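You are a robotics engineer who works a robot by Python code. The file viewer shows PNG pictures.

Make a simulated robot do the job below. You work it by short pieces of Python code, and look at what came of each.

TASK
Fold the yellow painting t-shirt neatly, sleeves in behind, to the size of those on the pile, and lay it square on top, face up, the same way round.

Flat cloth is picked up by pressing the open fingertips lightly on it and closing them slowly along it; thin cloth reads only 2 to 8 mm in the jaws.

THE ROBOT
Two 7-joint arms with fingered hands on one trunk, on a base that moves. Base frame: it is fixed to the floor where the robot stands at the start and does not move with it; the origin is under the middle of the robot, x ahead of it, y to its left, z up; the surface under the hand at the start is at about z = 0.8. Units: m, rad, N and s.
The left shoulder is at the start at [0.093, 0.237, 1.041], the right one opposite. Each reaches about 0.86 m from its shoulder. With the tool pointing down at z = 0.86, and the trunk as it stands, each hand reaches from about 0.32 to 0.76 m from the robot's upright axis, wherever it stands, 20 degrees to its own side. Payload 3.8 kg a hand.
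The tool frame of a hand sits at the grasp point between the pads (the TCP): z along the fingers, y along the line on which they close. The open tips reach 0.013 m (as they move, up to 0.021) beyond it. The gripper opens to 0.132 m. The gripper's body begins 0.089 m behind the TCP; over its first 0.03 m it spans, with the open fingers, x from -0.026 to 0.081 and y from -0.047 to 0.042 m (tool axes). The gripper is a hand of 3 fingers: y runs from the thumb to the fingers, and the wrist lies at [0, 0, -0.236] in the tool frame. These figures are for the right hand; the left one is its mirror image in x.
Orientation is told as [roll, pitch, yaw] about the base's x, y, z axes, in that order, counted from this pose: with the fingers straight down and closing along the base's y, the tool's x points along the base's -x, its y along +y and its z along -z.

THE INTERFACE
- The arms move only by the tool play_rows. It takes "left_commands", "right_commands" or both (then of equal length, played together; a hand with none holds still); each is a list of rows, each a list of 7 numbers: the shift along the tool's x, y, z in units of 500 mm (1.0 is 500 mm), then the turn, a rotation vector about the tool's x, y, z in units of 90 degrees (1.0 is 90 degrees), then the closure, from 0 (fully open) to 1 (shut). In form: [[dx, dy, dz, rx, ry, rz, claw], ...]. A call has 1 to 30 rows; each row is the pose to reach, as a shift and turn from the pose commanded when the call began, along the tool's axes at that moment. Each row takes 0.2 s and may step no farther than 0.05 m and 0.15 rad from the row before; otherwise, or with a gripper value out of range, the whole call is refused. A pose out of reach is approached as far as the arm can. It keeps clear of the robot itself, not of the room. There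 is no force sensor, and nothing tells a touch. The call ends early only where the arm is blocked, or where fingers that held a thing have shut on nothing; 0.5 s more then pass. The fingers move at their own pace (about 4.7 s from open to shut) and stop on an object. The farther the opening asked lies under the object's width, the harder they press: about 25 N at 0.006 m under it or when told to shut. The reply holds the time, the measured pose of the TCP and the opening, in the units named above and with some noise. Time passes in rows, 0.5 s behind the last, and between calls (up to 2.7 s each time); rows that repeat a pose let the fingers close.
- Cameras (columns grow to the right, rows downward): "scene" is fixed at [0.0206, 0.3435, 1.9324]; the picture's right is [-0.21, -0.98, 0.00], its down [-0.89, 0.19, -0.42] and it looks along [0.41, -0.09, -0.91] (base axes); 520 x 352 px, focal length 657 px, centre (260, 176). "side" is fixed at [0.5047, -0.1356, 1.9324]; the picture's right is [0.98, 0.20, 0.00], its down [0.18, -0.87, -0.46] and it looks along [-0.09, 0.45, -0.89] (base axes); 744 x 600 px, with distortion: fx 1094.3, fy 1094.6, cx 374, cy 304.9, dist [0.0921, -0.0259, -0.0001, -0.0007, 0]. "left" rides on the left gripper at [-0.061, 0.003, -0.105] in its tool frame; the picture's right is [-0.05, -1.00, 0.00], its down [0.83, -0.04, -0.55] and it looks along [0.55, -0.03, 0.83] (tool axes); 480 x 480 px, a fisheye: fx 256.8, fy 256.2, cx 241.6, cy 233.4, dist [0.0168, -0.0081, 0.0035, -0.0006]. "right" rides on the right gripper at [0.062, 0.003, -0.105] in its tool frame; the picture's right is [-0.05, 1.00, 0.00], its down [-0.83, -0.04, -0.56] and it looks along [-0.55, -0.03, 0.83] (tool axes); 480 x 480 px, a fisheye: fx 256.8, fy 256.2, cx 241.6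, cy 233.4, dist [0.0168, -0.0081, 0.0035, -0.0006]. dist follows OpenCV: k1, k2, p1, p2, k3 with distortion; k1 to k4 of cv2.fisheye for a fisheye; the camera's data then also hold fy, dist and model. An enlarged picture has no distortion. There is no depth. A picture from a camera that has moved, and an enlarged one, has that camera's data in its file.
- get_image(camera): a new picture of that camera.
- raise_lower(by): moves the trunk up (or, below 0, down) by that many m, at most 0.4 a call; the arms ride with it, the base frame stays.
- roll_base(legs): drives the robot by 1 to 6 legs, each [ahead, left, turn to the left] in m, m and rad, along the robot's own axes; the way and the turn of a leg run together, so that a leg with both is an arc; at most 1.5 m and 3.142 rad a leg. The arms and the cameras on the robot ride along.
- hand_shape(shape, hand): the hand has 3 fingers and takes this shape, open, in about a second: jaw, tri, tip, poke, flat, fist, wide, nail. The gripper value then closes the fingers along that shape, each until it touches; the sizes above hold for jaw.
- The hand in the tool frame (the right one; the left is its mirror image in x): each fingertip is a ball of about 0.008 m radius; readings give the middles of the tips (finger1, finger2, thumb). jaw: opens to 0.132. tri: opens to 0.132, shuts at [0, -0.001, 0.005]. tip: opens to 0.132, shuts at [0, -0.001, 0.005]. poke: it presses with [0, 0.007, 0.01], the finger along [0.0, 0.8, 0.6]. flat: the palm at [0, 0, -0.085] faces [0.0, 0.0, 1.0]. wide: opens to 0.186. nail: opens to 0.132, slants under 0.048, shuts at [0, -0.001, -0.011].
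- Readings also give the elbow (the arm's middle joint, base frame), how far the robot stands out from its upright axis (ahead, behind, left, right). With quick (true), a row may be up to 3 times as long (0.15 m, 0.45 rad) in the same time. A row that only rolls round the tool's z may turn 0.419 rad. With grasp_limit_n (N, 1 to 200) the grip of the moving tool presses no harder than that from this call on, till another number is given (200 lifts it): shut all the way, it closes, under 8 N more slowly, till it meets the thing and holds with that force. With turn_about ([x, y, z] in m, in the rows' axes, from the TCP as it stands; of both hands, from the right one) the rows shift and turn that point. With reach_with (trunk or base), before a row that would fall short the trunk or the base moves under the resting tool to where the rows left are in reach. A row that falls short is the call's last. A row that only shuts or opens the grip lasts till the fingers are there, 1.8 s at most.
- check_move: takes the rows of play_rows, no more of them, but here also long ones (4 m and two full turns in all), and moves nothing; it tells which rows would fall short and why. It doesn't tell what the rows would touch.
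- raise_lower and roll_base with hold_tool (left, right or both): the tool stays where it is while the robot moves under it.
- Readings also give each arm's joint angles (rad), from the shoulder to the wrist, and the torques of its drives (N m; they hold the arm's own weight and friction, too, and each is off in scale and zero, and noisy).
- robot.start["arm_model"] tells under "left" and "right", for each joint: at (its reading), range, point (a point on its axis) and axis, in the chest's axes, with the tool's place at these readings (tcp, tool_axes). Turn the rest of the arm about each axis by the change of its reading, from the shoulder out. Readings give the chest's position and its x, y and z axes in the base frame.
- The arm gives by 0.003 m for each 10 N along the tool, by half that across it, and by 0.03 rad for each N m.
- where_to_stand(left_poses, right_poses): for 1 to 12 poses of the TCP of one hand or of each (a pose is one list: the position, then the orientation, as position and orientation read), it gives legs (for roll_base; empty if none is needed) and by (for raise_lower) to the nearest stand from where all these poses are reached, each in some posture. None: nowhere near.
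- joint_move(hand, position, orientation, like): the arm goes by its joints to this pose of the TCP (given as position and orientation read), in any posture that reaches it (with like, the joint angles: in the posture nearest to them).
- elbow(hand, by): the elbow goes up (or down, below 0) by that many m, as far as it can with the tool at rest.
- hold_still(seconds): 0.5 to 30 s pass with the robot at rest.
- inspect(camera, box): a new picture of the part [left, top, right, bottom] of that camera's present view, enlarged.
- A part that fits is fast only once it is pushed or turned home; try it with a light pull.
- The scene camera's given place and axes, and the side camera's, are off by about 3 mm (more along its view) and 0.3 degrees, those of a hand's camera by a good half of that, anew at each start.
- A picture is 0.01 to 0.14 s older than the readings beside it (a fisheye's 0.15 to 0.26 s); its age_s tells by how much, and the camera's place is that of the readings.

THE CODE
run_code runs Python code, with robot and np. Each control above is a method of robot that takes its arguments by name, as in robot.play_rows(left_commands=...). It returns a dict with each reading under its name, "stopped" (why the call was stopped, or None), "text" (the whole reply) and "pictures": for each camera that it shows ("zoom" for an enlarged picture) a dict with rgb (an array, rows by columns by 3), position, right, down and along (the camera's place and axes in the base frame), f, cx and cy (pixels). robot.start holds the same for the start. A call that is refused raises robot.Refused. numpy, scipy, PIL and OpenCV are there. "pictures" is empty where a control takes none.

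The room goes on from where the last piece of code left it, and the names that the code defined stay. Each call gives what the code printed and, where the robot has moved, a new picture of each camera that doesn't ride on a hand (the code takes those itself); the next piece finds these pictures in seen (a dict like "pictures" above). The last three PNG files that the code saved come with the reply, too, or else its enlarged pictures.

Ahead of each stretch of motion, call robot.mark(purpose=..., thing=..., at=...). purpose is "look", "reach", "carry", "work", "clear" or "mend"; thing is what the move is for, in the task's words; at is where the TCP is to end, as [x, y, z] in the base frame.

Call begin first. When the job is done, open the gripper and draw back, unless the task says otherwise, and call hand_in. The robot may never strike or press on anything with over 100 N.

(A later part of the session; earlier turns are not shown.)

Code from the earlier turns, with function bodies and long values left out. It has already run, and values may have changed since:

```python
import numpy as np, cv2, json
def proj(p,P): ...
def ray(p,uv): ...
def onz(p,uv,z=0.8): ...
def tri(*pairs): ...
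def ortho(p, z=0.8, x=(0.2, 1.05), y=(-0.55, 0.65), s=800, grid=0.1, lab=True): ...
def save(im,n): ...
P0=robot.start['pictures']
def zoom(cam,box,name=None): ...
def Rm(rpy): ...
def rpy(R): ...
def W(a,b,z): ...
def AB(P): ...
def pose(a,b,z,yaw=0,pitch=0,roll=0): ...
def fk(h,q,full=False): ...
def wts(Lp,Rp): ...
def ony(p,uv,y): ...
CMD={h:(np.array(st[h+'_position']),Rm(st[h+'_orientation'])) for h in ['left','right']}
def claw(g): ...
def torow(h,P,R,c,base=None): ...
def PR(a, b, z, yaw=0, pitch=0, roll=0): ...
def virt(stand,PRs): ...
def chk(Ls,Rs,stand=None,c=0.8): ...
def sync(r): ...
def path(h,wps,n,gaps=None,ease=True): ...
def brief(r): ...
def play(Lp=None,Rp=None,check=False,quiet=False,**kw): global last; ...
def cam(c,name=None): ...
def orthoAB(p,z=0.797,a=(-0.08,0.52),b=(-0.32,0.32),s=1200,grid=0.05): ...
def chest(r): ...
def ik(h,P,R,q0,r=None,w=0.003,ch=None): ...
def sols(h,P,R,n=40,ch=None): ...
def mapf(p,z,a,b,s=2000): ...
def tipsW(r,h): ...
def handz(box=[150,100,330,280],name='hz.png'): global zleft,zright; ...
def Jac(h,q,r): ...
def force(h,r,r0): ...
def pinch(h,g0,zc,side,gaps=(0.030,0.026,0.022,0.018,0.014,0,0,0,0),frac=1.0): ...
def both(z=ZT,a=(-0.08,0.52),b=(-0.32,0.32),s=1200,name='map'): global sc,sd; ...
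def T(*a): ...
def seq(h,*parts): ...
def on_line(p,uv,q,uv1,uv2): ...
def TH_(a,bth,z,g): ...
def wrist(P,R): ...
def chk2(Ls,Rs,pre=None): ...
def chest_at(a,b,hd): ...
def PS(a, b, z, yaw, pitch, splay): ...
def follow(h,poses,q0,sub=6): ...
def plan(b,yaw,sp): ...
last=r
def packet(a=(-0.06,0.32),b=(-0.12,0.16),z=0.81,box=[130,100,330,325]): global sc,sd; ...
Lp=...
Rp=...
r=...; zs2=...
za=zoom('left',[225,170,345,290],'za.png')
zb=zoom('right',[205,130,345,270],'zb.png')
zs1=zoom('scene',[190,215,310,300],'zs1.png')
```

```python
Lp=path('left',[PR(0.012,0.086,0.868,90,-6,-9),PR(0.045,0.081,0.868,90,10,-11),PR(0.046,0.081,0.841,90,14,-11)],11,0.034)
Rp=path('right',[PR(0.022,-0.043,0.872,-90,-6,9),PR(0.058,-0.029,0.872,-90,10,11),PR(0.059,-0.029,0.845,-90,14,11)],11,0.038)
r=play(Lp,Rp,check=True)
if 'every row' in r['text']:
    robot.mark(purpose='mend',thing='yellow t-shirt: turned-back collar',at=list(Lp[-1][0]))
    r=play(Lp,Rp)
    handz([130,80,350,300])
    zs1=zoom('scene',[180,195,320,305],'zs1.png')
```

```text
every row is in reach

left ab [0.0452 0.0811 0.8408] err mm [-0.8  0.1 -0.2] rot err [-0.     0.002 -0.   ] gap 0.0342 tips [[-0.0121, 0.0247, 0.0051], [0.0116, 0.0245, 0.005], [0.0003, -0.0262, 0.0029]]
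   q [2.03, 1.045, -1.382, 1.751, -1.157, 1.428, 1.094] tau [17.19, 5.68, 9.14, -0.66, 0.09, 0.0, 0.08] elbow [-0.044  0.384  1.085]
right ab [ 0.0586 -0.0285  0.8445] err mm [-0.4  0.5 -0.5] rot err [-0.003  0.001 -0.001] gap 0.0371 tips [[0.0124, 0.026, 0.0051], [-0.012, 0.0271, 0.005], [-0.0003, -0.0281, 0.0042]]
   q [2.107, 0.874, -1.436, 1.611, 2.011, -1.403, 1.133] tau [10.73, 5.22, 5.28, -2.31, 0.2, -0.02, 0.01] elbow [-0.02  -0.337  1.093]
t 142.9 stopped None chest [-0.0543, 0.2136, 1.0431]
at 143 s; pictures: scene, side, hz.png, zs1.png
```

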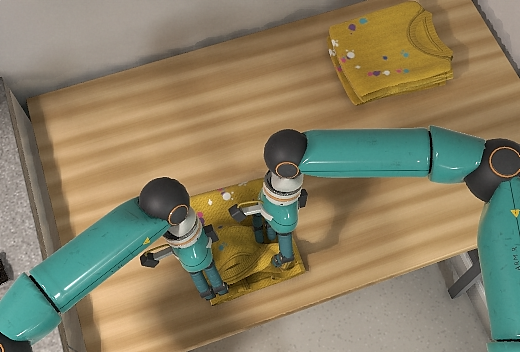

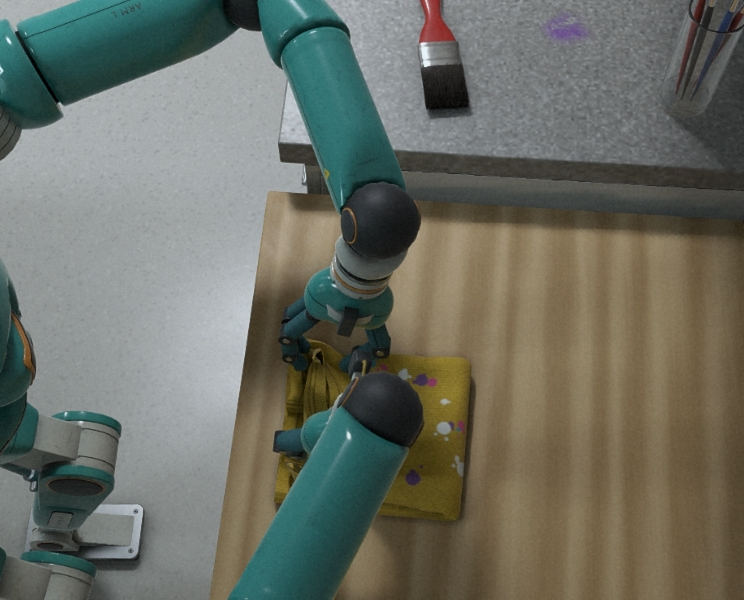

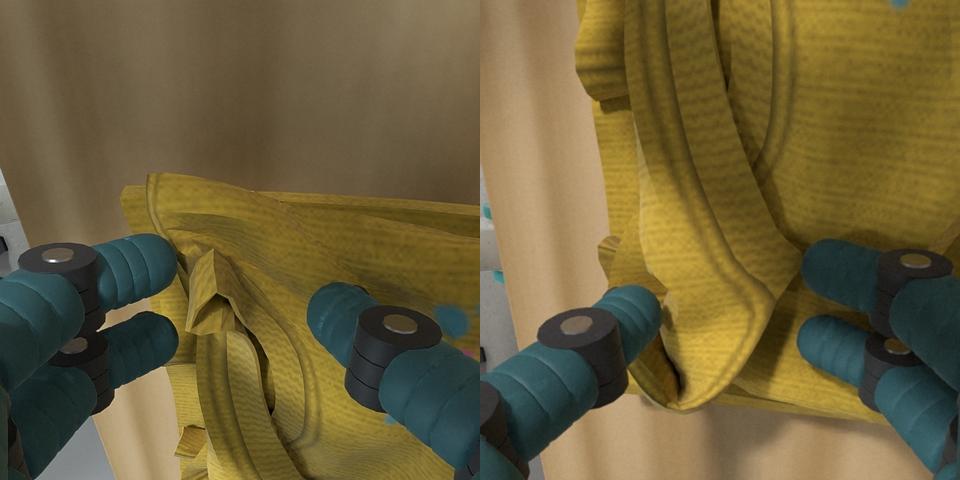

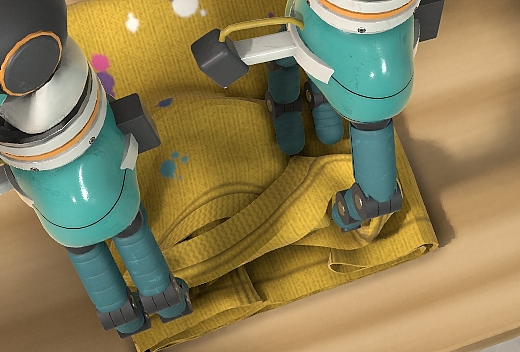

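```python
gl=[0.029,0.024,0.019,0.014,0,0,0,0];gr=[0.031,0.025,0.019,0.014,0,0,0,0]
Lp=seq('left',lambda:path('left',[PR(0.031,0.081,0.842,90,6,-11)],6,gl[:6],ease=False),lambda:path('left',[PR(0.031,0.081,0.842,90,6,-11)],2,0))
Rp=seq('right',lambda:path('right',[PR(0.046,-0.029,0.850,-90,6,11)],6,gr[:6],ease=False),lambda:path('right',[PR(0.046,-0.029,0.850,-90,6,11)],2,0))
robot.mark(purpose='mend',thing='yellow t-shirt: turned-back collar',at=list(Lp[-1][0]))
r=play(Lp,Rp)
handz([130,80,350,300])
zs1=zoom('scene',[180,195,320,305],'zs1.png')
```

```text
left ab [0.0307 0.0812 0.8428] err mm [-0.3  0.2  0.8] rot err [ 0.002 -0.001 -0.002] gap 0.0068 tips [[-0.0124, 0.0072, 0.0027], [0.0129, 0.0056, 0.0027], [0.0005, -0.0043, -0.0007]]
   q [2.049, 1.117, -1.384, 1.953, -1.288, 1.333, 1.248] tau [15.09, 4.78, 9.15, -1.06, 0.1, 0.05, -0.01] elbow [-0.057  0.402  1.096]
right ab [ 0.0452 -0.029   0.8505] err mm [-0.8  0.   0.5] rot err [-0.     0.    -0.002] gap 0.0 tips [[0.0118, 0.0063, 0.0076], [-0.0116, 0.0085, 0.0071], [0.0003, -0.0077, 0.0061]]
   q [2.14, 0.944, -1.443, 1.812, 1.885, -1.309, 1.293] tau [9.74, 3.5, 5.14, -3.32, 0.09, 0.1, 0.03] elbow [-0.03  -0.355  1.107]
t 145.2 stopped None chest [-0.0544, 0.2134, 1.043]
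at 146 s; pictures: scene, side, hz.png, zs1.png
```

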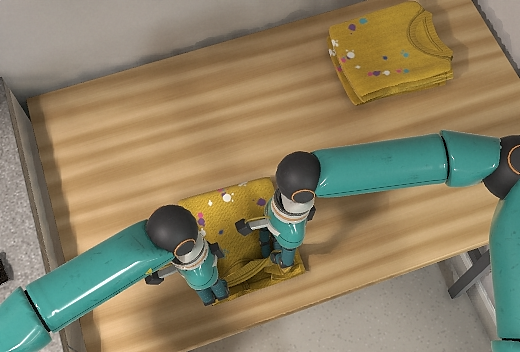

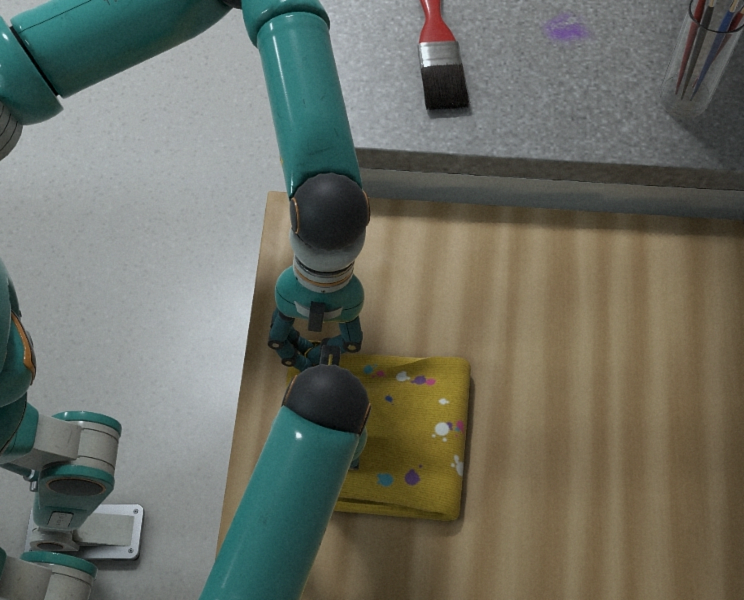

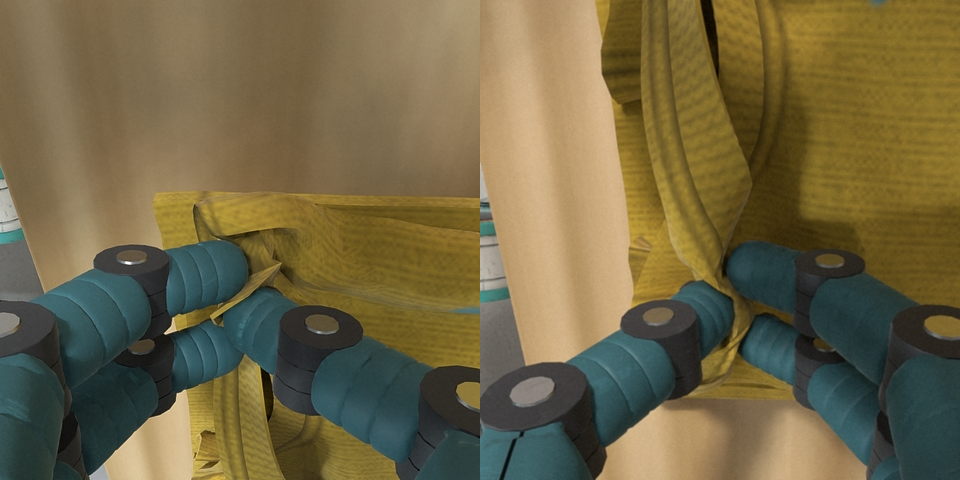

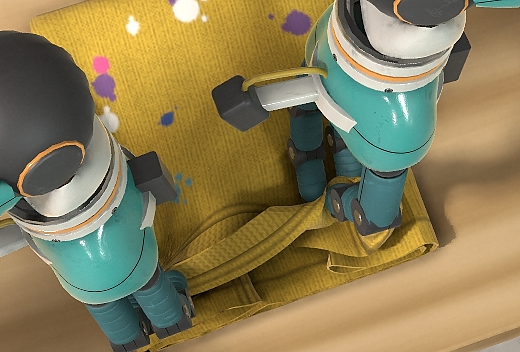

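```python
Lp=path('left',[PR(0.018,0.080,0.840,90,-9,-9),PR(0.007,0.079,0.832,90,-22,-8)],7)
Rp=path('right',[PR(0.028,-0.033,0.847,-90,-9,10),PR(0.012,-0.038,0.836,-90,-22,10)],7)
r=play(Lp,Rp,check=True)
if 'every row' in r['text']:
    robot.mark(purpose='mend',thing='yellow t-shirt: lay the collar flat',at=list(Lp[-1][0]))
    r=play(Lp,Rp)
    handz([100,40,400,340])
    packet()
```

```text
every row is in reach

left ab [0.0071 0.079  0.8321] err mm [0.1 0.  0.1] rot err [-0.004  0.002 -0.002] gap 0.0061 tips [[-0.0124, 0.0072, 0.0027], [0.0116, 0.007, 0.0025], [0.0005, -0.0043, -0.0007]]
   q [2.089, 1.133, -1.473, 2.426, -1.934, 1.325, 1.862] tau [12.81, 5.71, 7.35, -0.58, -0.51, 0.14, 0.06] elbow [-0.06   0.403  1.105]
right ab [ 0.0111 -0.038   0.8365] err mm [-0.9 -0.   0.5] rot err [ 0.002 -0.002  0.   ] gap 0.0 tips [[0.0115, 0.0052, 0.0062], [-0.0121, 0.0073, 0.0063], [-0.0005, -0.0052, 0.0057]]
   q [2.211, 0.988, -1.562, 2.344, 1.22, -1.265, 1.972] tau [7.76, 3.77, 4.04, -2.78, -0.21, -0.17, -0.01] elbow [-0.037 -0.363  1.127]
t 147.5 stopped None chest [-0.0545, 0.2133, 1.0435]
at 148 s; pictures: scene, side, hz.png, m.png
```

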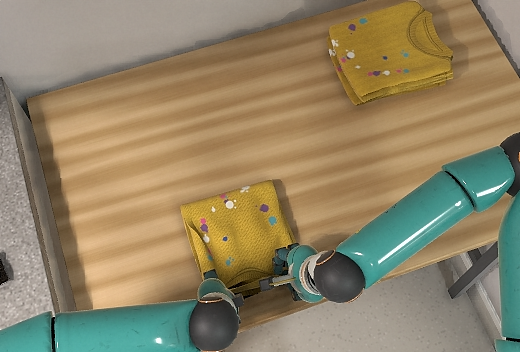

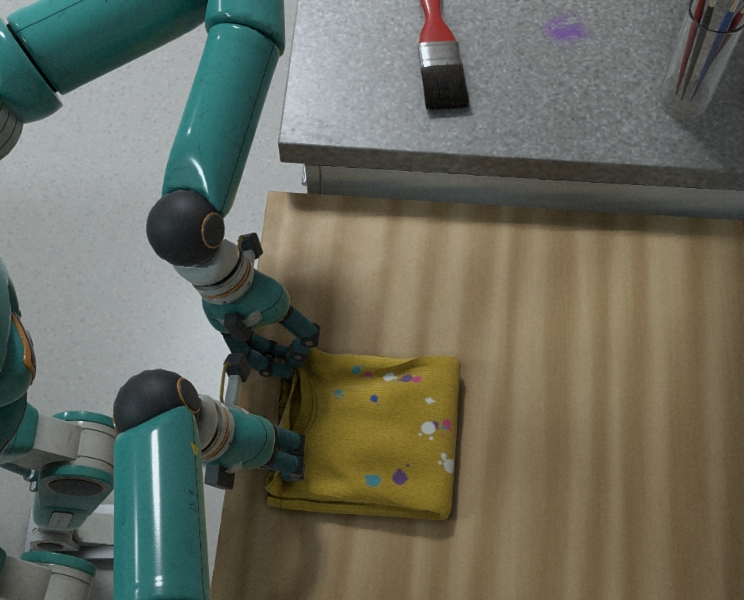

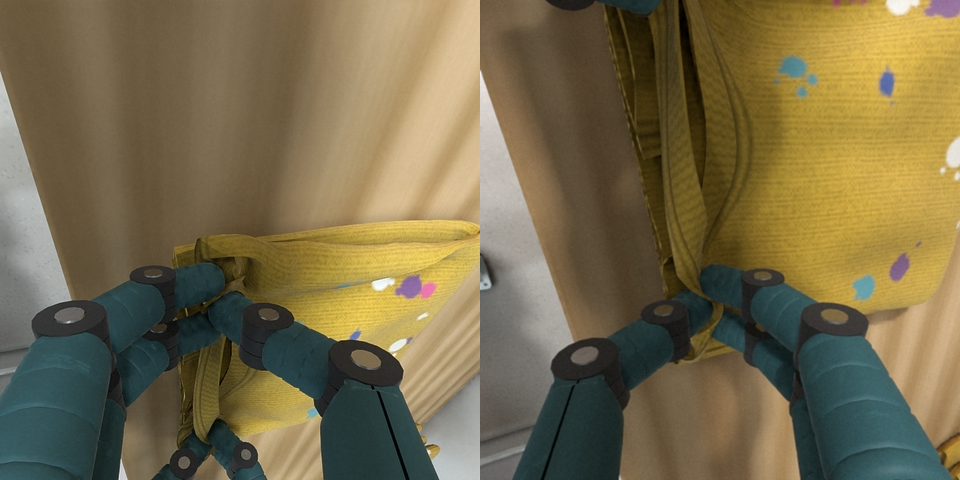

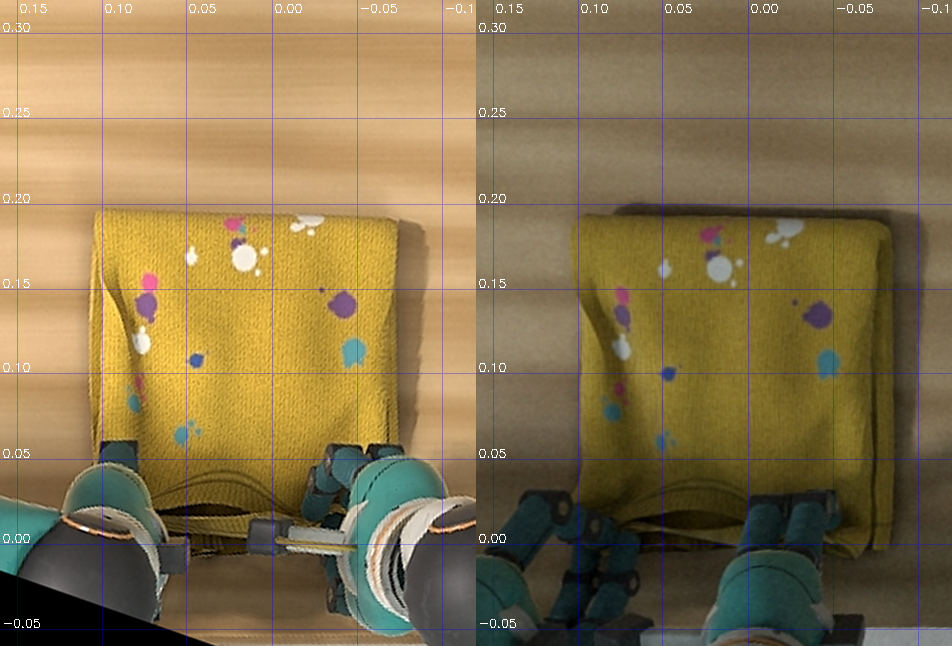

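```python
Lp=seq('left',lambda:path('left',[PR(-0.016,0.079,0.835,90,-12,-8)],7,0.034,ease=False),lambda:path('left',[PR(-0.026,0.080,0.848,90,-6,-8),PR(-0.012,0.084,0.868,90,-3,-7)],5))
Rp=seq('right',lambda:path('right',[PR(-0.012,-0.039,0.839,-90,-12,10)],7,0.034,ease=False),lambda:path('right',[PR(-0.022,-0.041,0.852,-90,-6,9),PR(-0.010,-0.047,0.872,-90,-3,7)],5))
r=play(Lp,Rp,check=True)
if 'every row' in r['text']:
    robot.mark(purpose='clear',thing='yellow t-shirt: let go of the collar',at=list(Lp[-1][0]))
    r=play(Lp,Rp)
    handz([130,60,400,330])
    packet()
    zs2=zoom('side',[235,330,475,530],'zs2.png')
```

```text
every row is in reach

left ab [-0.0126  0.0835  0.8686] err mm [-0.6 -0.5  0.6] rot err [-0.002  0.     0.   ] gap 0.0331 tips [[-0.0124, 0.0259, 0.007], [0.0125, 0.0249, 0.0052], [-0.0002, -0.0255, 0.0043]]
   q [2.162, 1.169, -1.391, 2.227, -1.403, 1.342, 1.534] tau [13.58, 4.68, 8.44, -1.14, -0.23, 0.08, -0.01] elbow [-0.069  0.408  1.127]
right ab [-0.0101 -0.0471  0.8727] err mm [-0.1 -0.1  0.7] rot err [ 0.004 -0.001  0.005] gap 0.0344 tips [[0.0118, 0.0249, 0.0048], [-0.0123, 0.0252, 0.0052], [0.0007, -0.0259, 0.0038]]
   q [2.264, 1.033, -1.47, 2.152, 1.759, -1.295, 1.599] tau [8.85, 3.0, 4.55, -3.24, -0.32, 0.11, 0.09] elbow [-0.047 -0.372  1.145]
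t 150.9 stopped None chest [-0.0543, 0.2133, 1.0428]
at 151 s; pictures: scene, side, hz.png, m.png, zs2.png
```

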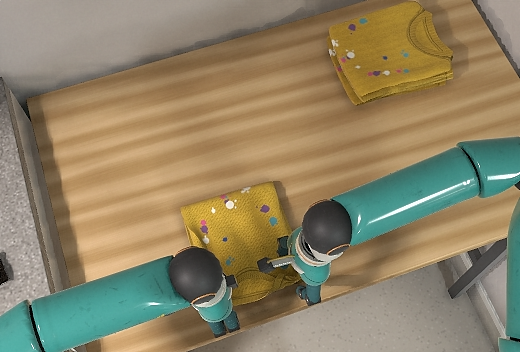

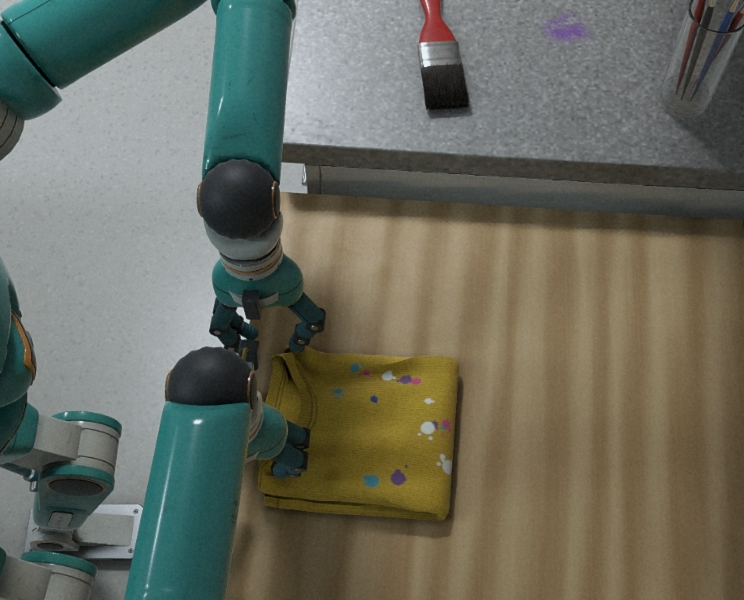

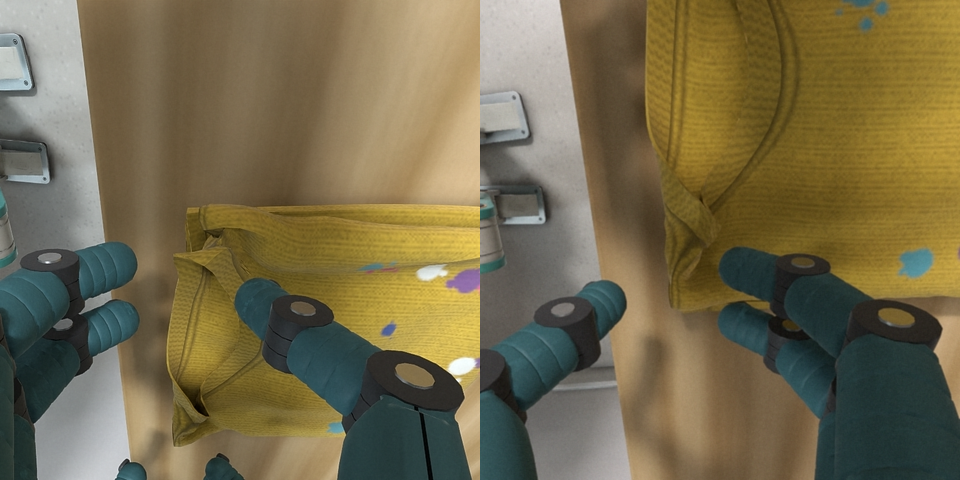

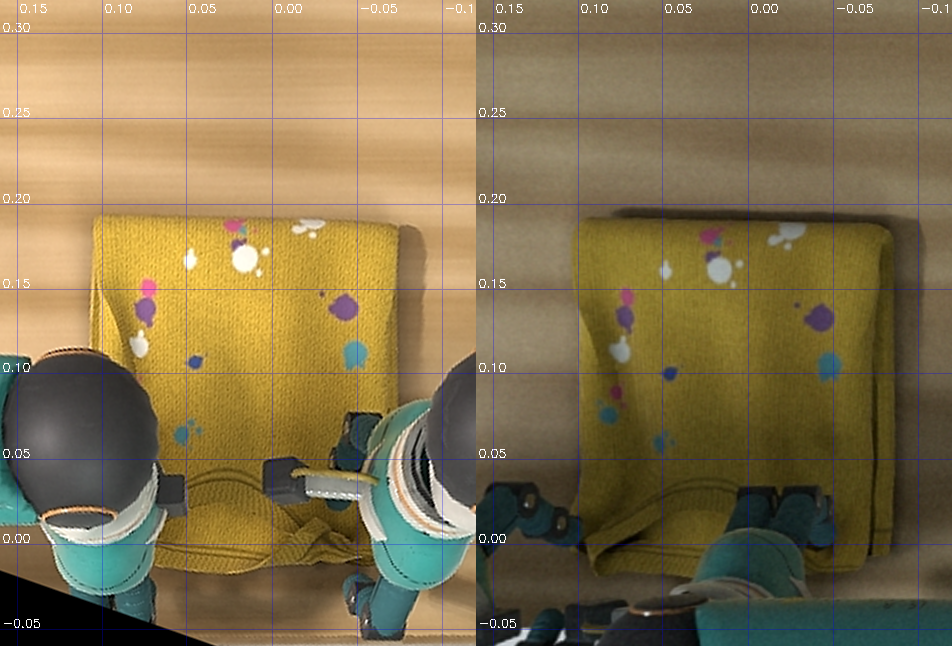

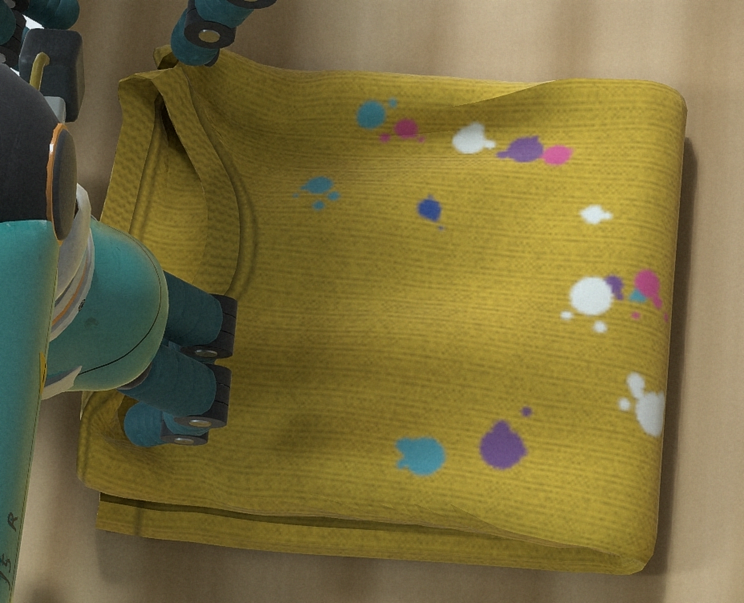

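```python
Lp=path('left',[PR(0.04,0.095,0.885,66,0,-6),PR(0.125,0.09,0.885,25,0,-5),PR(0.170,0.075,0.868,0,0,-4)],16,0.040)
Rp=path('right',[PR(-0.012,-0.04,0.885,-62,-4,4),PR(0.005,0.015,0.888,-28,-4,0),PR(0.038,0.075,0.872,0,-3,-4)],16,0.040)
print([round(float(np.linalg.norm(wrist(l[0],l[1])-wrist(r_[0],r_[1]))),2) for l,r_ in zip(Lp,Rp)])
print([round(float(np.linalg.norm(l[0]-r_[0])),2) for l,r_ in zip(Lp,Rp)])
r=play(Lp,Rp,check=True)
if 'every row' in r['text']:
    robot.mark(purpose='reach',thing='folded yellow t-shirt: its left side',at=list(Lp[-1][0]))
    r=play(Lp,Rp)
    pl=cam('left');pr=cam('right')
    save(np.hstack([orthoAB(pl,0.808,a=(-0.04,0.22),b=(-0.02,0.14),s=2600,grid=0.02),orthoAB(pr,0.812,a=(-0.04,0.22),b=(-0.02,0.14),s=2600,grid=0.02)]),'o.png')
    handz([100,60,380,340])
    packet()
```

```text
[0.19, 0.19, 0.19, 0.18, 0.18, 0.17, 0.17, 0.16, 0.15, 0.15, 0.14, 0.14, 0.14, 0.14, 0.14, 0.14]
[0.13, 0.14, 0.14, 0.14, 0.14, 0.14, 0.13, 0.13, 0.12, 0.12, 0.12, 0.13, 0.13, 0.13, 0.13, 0.13]
every row is in reach

left ab [0.1694 0.0741 0.868 ] err mm [-0.6 -0.9  0. ] rot err [-0.004 -0.001 -0.004] gap 0.0387 tips [[-0.0116, 0.0284, 0.0067], [0.0117, 0.0283, 0.0056], [0.0004, -0.0286, 0.0043]]
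   q [2.087, 0.846, -1.332, 1.368, -1.414, 1.541, -0.59] tau [18.63, 7.59, 9.23, -0.66, -0.17, 0.0, 0.08] elbow [-0.02   0.323  1.091]
right ab [0.0369 0.0755 0.8721] err mm [-1.1  0.5  0.1] rot err [-0.004  0.003 -0.   ] gap 0.04 tips [[0.0119, 0.0278, 0.0057], [-0.012, 0.0279, 0.0048], [-0.0001, -0.0284, 0.004]]
   q [2.292, 0.49, -1.436, 1.546, 1.751, -1.559, -0.03] tau [10.34, 6.21, 4.87, -3.07, -0.3, 0.01, 0.08] elbow [-0.013 -0.203  1.126]
t 154.6 stopped None chest [-0.0547, 0.2134, 1.045]
at 155 s; pictures: scene, side, o.png, hz.png, m.png
```

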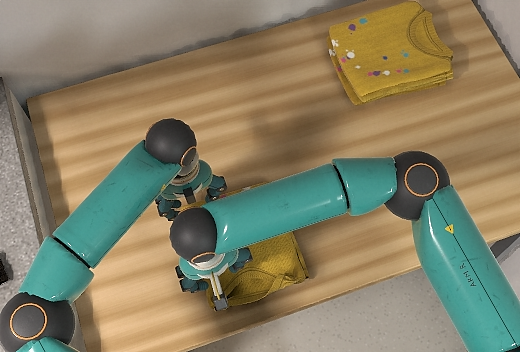

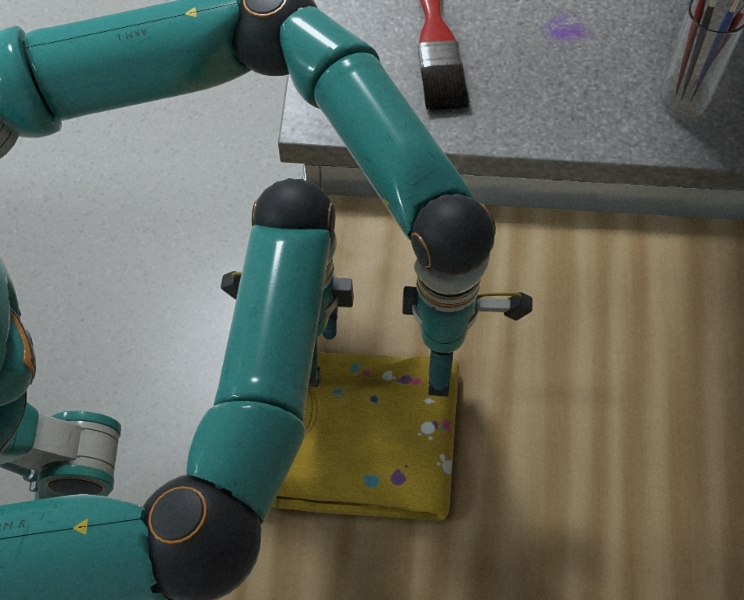

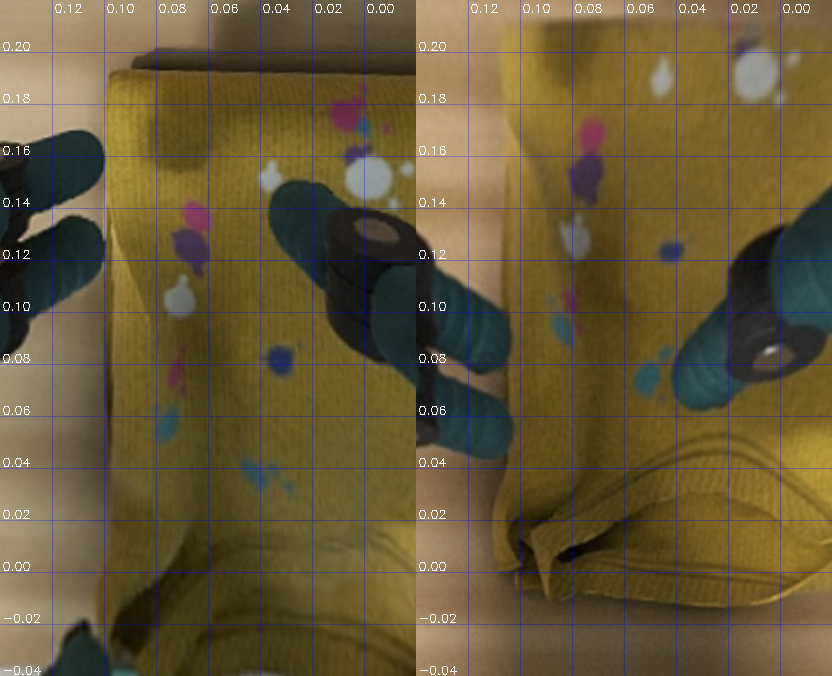

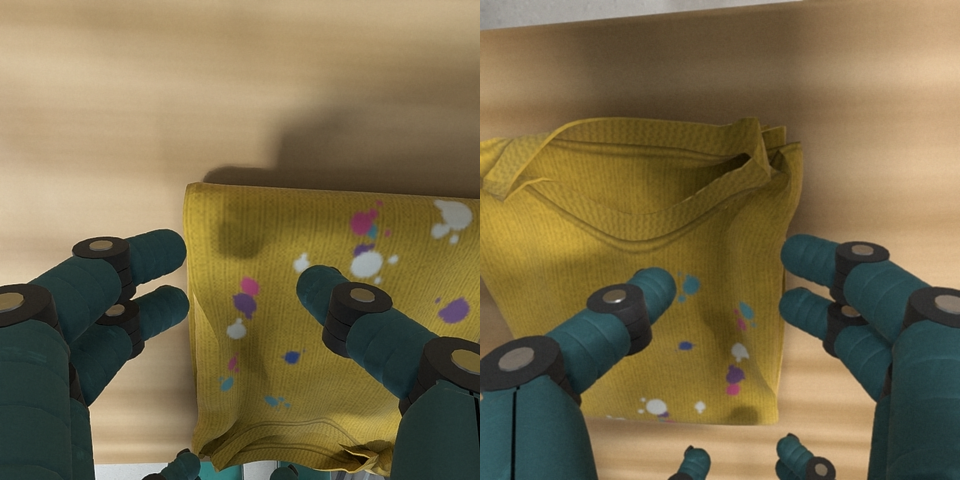

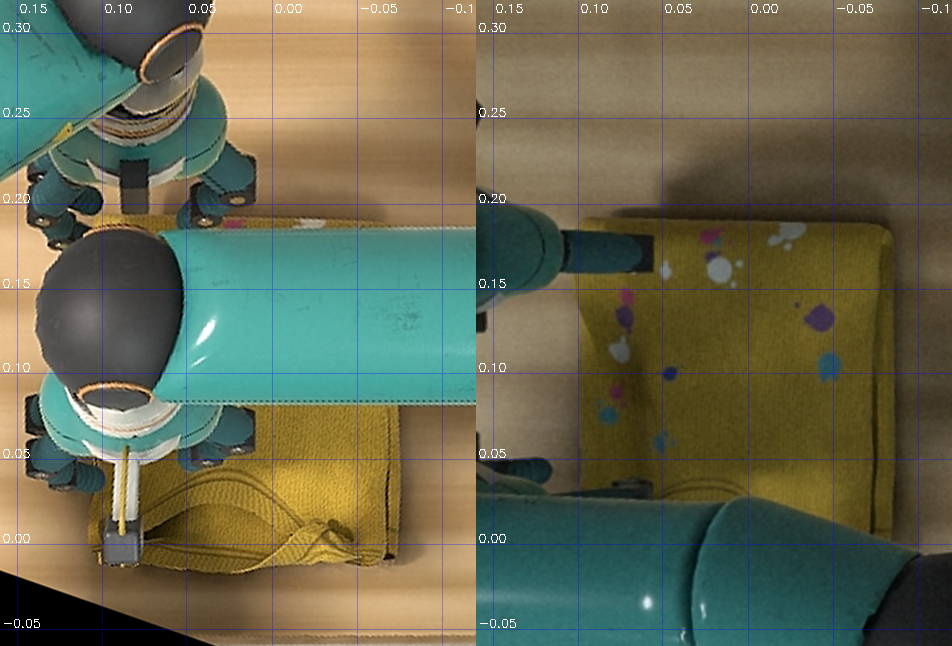

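```python
ref=last
Lp=path('left',[PR(0.168,0.070,0.840,0,0,-3),PR(0.168,0.067,0.8135,0,0,-2)],7,0.042)
Rp=path('right',[PR(0.042,0.074,0.844,0,-1,-3),PR(0.042,0.071,0.8165,0,0,-2)],7,0.042)
r=play(Lp,Rp,check=True)
if 'every row' in r['text']:
    robot.mark(purpose='reach',thing='folded yellow t-shirt: its left side',at=list(Lp[-1][0]))
    r=play(Lp,Rp);print(force('left',r,ref),force('right',r,ref))
    print([AB(t).round(4) for t in tipsW(r,'left')],[AB(t).round(4) for t in tipsW(r,'right')])
    handz([130,80,350,300])
```

```text
every row is in reach

left ab [0.1673 0.0663 0.8188] err mm [-0.7 -0.7  5.3] rot err [-0.002 -0.007  0.001] gap 0.0412 tips [[-0.0124, 0.0286, 0.0049], [0.0118, 0.0293, 0.0059], [0.0004, -0.0286, 0.0043]]
   q [2.037, 0.799, -1.37, 1.374, -1.482, 1.487, -0.553] tau [14.22, 5.84, 5.56, -0.26, -0.16, -0.07, -0.09] elbow [-0.014  0.313  1.066]
right ab [0.0416 0.0712 0.8213] err mm [-0.4  0.2  4.8] rot err [-0.006 -0.006  0.002] gap 0.0423 tips [[0.0112, 0.0285, 0.0049], [-0.0114, 0.0292, 0.005], [0.0001, -0.0296, 0.0042]]
   q [2.211, 0.497, -1.482, 1.541, 1.719, -1.47, -0.063] tau [8.19, 2.49, 2.15, -2.13, 0.28, 0.06, 0.07] elbow [-0.006 -0.212  1.094]
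t 156.5 stopped None chest [-0.0551, 0.2133, 1.0418]
[0.  0.7 9.7] [ 2.9 -2.4  7.6]
[array([0.1798, 0.0947, 0.8129]), array([0.1556, 0.0953, 0.8117]), array([0.167 , 0.0376, 0.8156])] [array([0.0304, 0.0995, 0.8152]), array([0.053 , 0.1002, 0.8151]), array([0.0416, 0.0415, 0.8183])]
at 157 s; pictures: scene, side, hz.png
```

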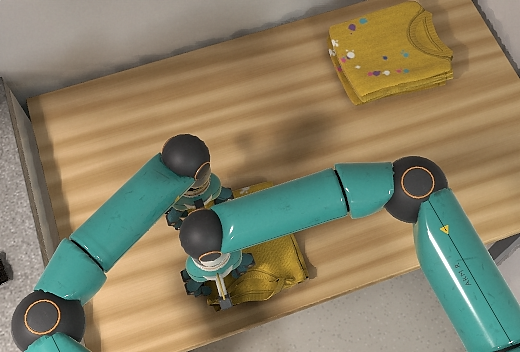

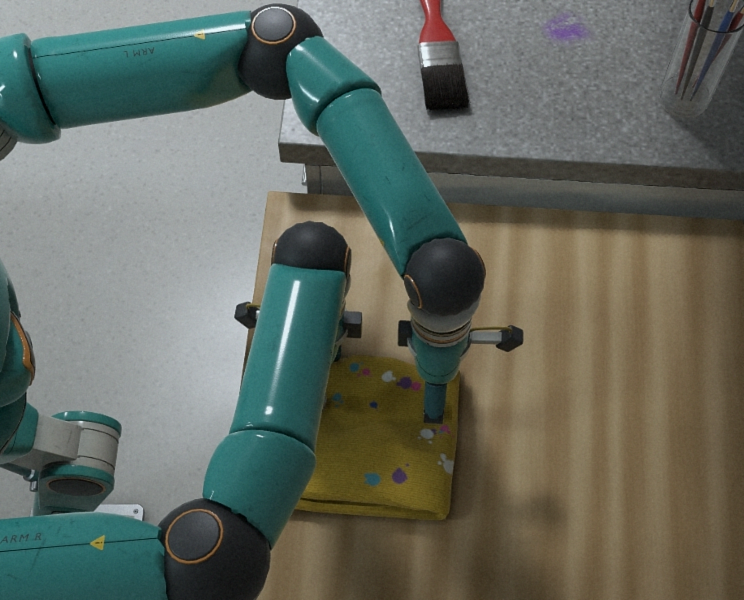

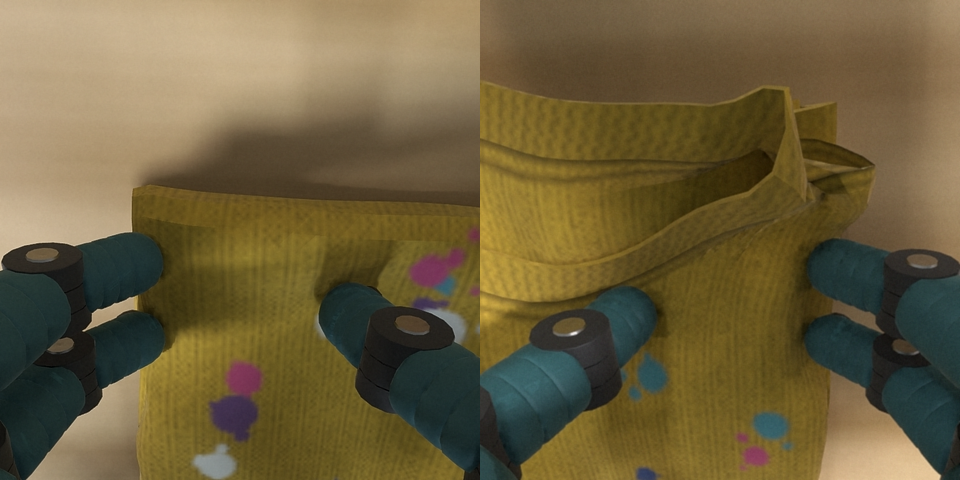

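```python
robot.mark(purpose='work',thing='folded yellow t-shirt: pinch all layers',at=list(CMD['left'][0]))
gs=(0.038,0.034,0.030,0.026,0.022,0.018,0.014,0,0,0,0)
Lp=pinch('left',0.042,0.8135,-1,gaps=gs,frac=0.9);Rp=pinch('right',0.042,0.8160,-1,gaps=gs,frac=0.9)
r=play(Lp,Rp);print(force('left',r,ref),force('right',r,ref))
handz([130,80,350,300])
packet()
```

```text
left ab [0.1669 0.0503 0.8172] err mm [-1.1  0.4  3.7] rot err [-0.001 -0.003 -0.002] gap 0.0164 tips [[-0.0126, 0.0132, 0.0036], [0.0119, 0.013, 0.0032], [0.0001, -0.0097, 0.0005]]
   q [2.046, 0.756, -1.37, 1.344, -1.485, 1.492, -0.541] tau [16.6, 4.3, 6.93, -0.62, -0.14, -0.29, 0.0] elbow [-0.011  0.299  1.065]
right ab [0.0413 0.0559 0.8204] err mm [-0.7  2.   4.4] rot err [ 0.009 -0.003  0.002] gap 0.0158 tips [[0.0119, 0.0145, 0.0044], [-0.0116, 0.0143, 0.0038], [-0.0001, -0.01, 0.0016]]
   q [2.196, 0.553, -1.475, 1.604, 1.71, -1.457, -0.059] tau [7.93, 4.25, 1.91, -1.78, 0.29, -0.65, 0.05] elbow [-0.005 -0.231  1.094]
t 159.2 stopped None chest [-0.055, 0.2136, 1.0417]
[-1.2  4.   7.2] [3.4 1.6 5.9]
at 160 s; pictures: scene, side, hz.png, m.png
```

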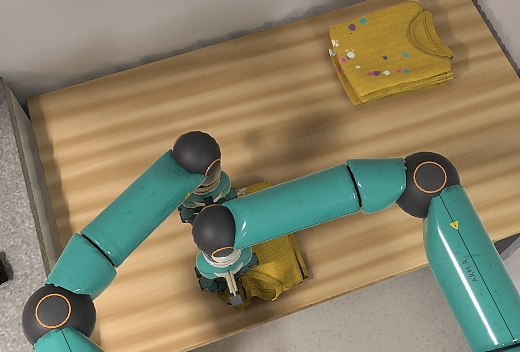

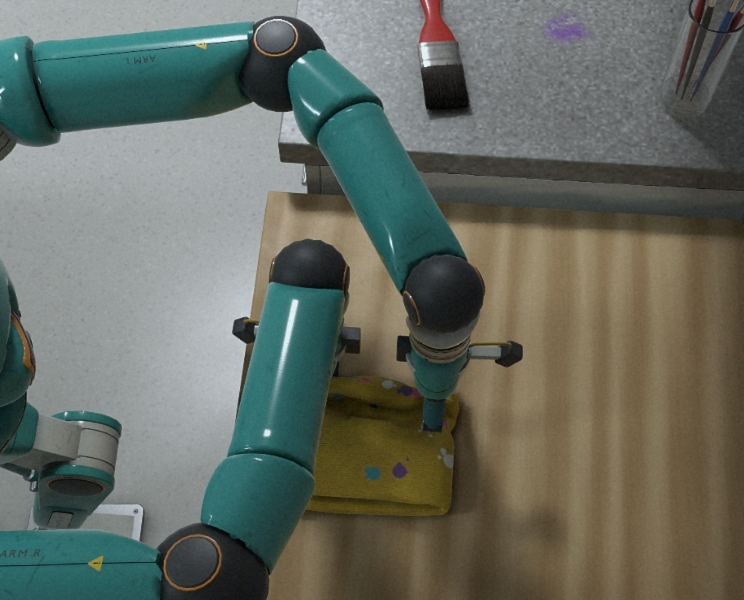

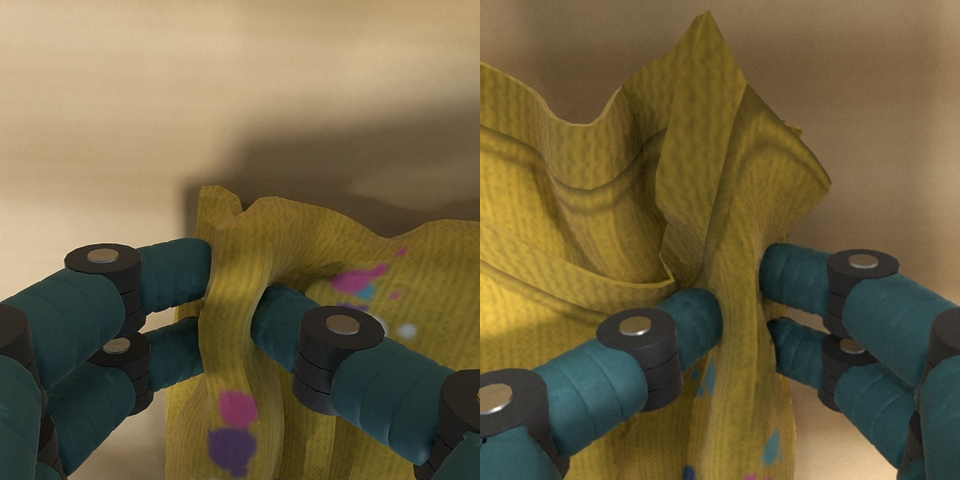

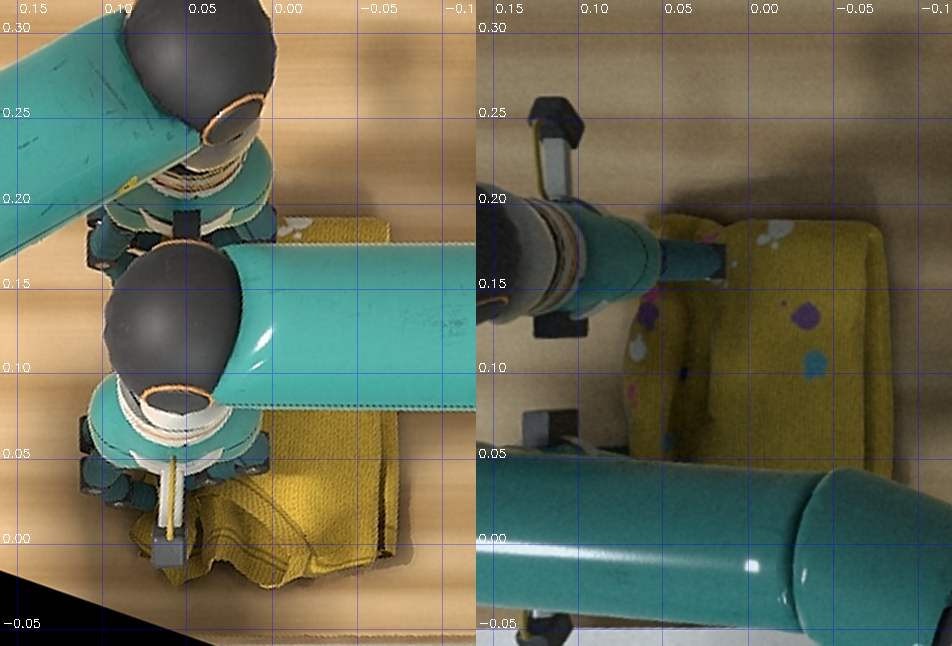

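```python
zw=zoom('scene',[420,220,520,352],'zw.png')
zw2=zoom('scene',[440,0,520,130],'zw2.png')
im=orthoAB(P0['right'],0.0,a=(-0.9,0.3),b=(-1.2,0.1),s=600,grid=0.1);save(im,'floor.png')
```

```text
at 161 s; pictures: zw.png, zw2.png, floor.png
```

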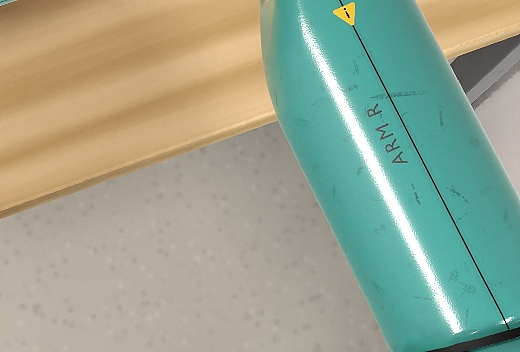

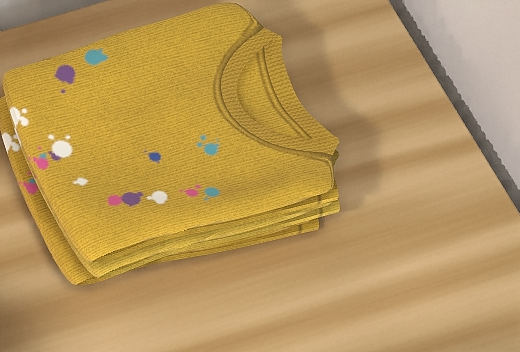

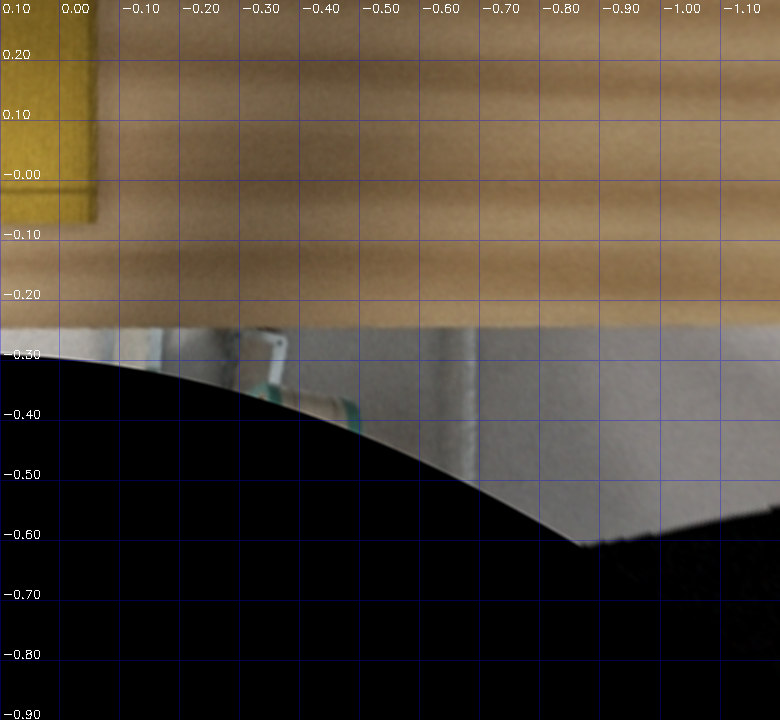

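```python
print('table right edge',AB(onz(zw2,(455,105),0.798)),AB(onz(zw2,(515,205),0.798)),'back',AB(onz(P0['scene'],(150,64),0.798)))
Lp=path('left',[PR(0.168,0.044,0.845,0,0,-2),PR(0.168,0.015,0.900,0,0,-3),PR(0.168,-0.015,0.955,0,0,-5),PR(0.168,-0.025,1.000,0,0,-6)],16)
Rp=path('right',[PR(0.042,0.048,0.849,0,0,-2),PR(0.042,0.019,0.904,0,0,-3),PR(0.042,-0.011,0.959,0,0,-5),PR(0.042,-0.021,1.004,0,0,-6)],16)
r=play(Lp,Rp,check=True)
if 'every row' in r['text']:
    robot.mark(purpose='carry',thing='folded yellow t-shirt',at=list(Lp[-1][0]))
    r=play(Lp,Rp)
    save(np.hstack([cam('left')['rgb'],cam('right')['rgb']]),'h.png')
    zs2=zoom('side',[220,280,560,560],'zs2.png')
```

```text
table right edge [ 0.34587941 -0.6309658   0.798     ] [ 0.24868017 -0.63030877  0.798     ] back [0.525024   0.07259224 0.798     ]
every row is in reach

left ab [ 0.167  -0.0246  1.0007] err mm [-1.   0.4  0.7] rot err [-0.001 -0.    -0.004] gap 0.0153 tips [[-0.0123, 0.0131, 0.0034], [0.0125, 0.0116, 0.0027], [0.0, -0.0099, 0.0015]]
   q [2.351, 0.576, -1.262, 0.988, -1.314, 1.742, -0.597] tau [20.19, 7.03, 7.01, -1.22, -0.17, 0.02, 0.08] elbow [-0.019  0.219  1.154]
right ab [ 0.0413 -0.0213  1.0046] err mm [-0.7 -0.3  0.6] rot err [ 0.002 -0.002  0.006] gap 0.0149 tips [[0.0122, 0.0116, 0.0037], [-0.0124, 0.0131, 0.0038], [-0.0004, -0.0106, 0.0004]]
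   q [2.433, 0.768, -1.316, 1.595, 1.962, -1.808, -0.176] tau [10.12, 4.62, 4.69, -4.65, 0.02, -0.21, 0.03] elbow [-0.035 -0.282  1.188]
t 164.7 stopped None chest [-0.0547, 0.2135, 1.0435]
at 165 s; pictures: scene, side, h.png, zs2.png
```

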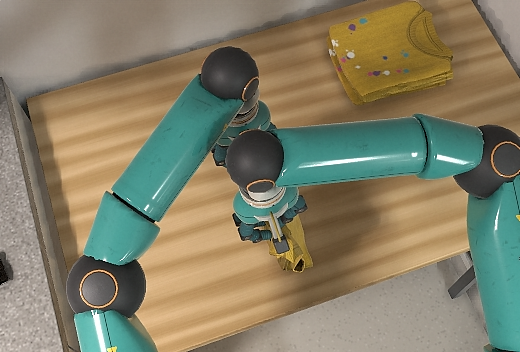

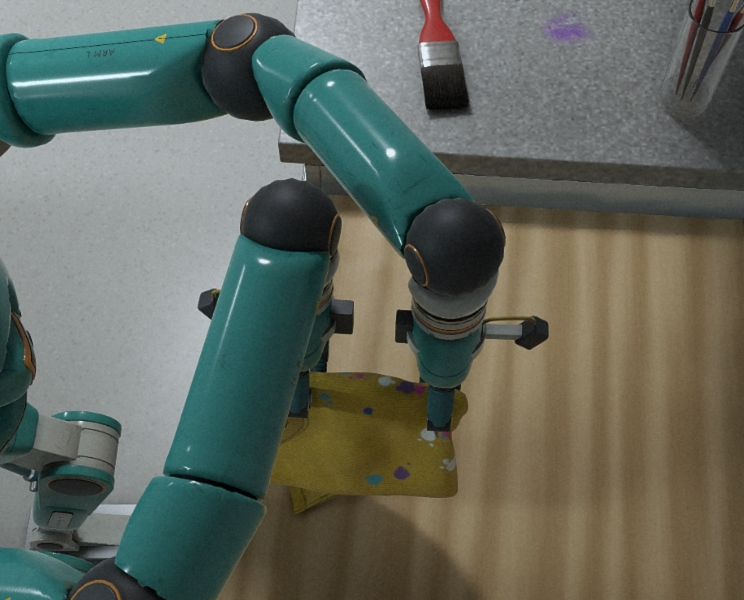

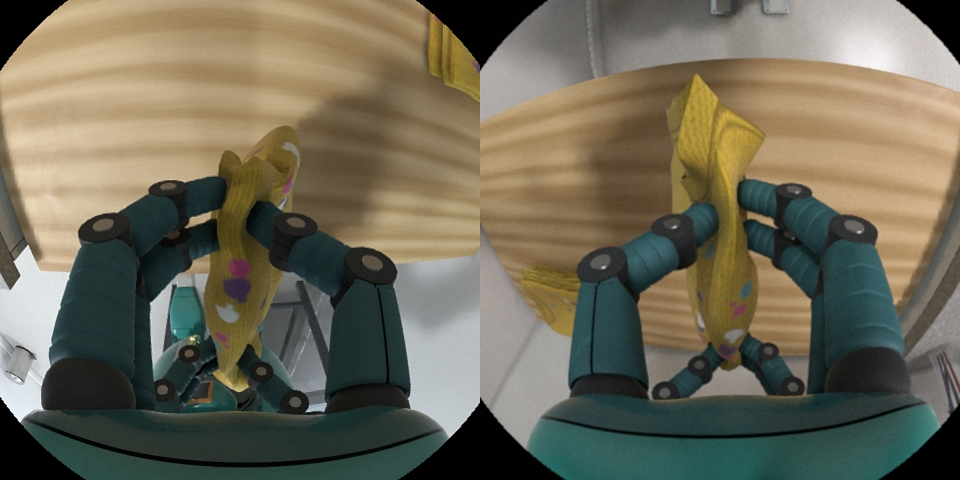

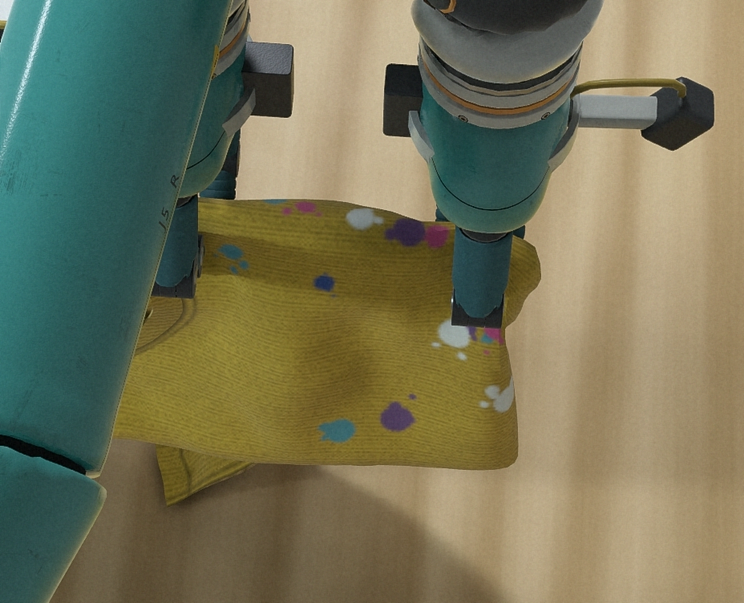

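```python
zs1=zoom('scene',[240,195,340,285],'zs1.png')
zb=zoom('right',[150,50,330,230],'zb.png')
za=zoom('left',[170,280,310,420],'za.png')
for z_ in [0.80,0.82,0.84,0.86]: print(z_,AB(onz(zs2,(167,505),z_)).round(3),AB(onz(zs2,(515,465),z_)).round(3))
```

```text
0.8 [ 0.026 -0.087  0.8  ] [ 0.196 -0.054  0.8  ]
0.82 [ 0.028 -0.093  0.82 ] [ 0.195 -0.06   0.82 ]
0.84 [ 0.03  -0.099  0.84 ] [ 0.194 -0.067  0.84 ]
0.86 [ 0.032 -0.105  0.86 ] [ 0.193 -0.073  0.86 ]
at 165 s; pictures: zs1.png, zb.png, za.png
```

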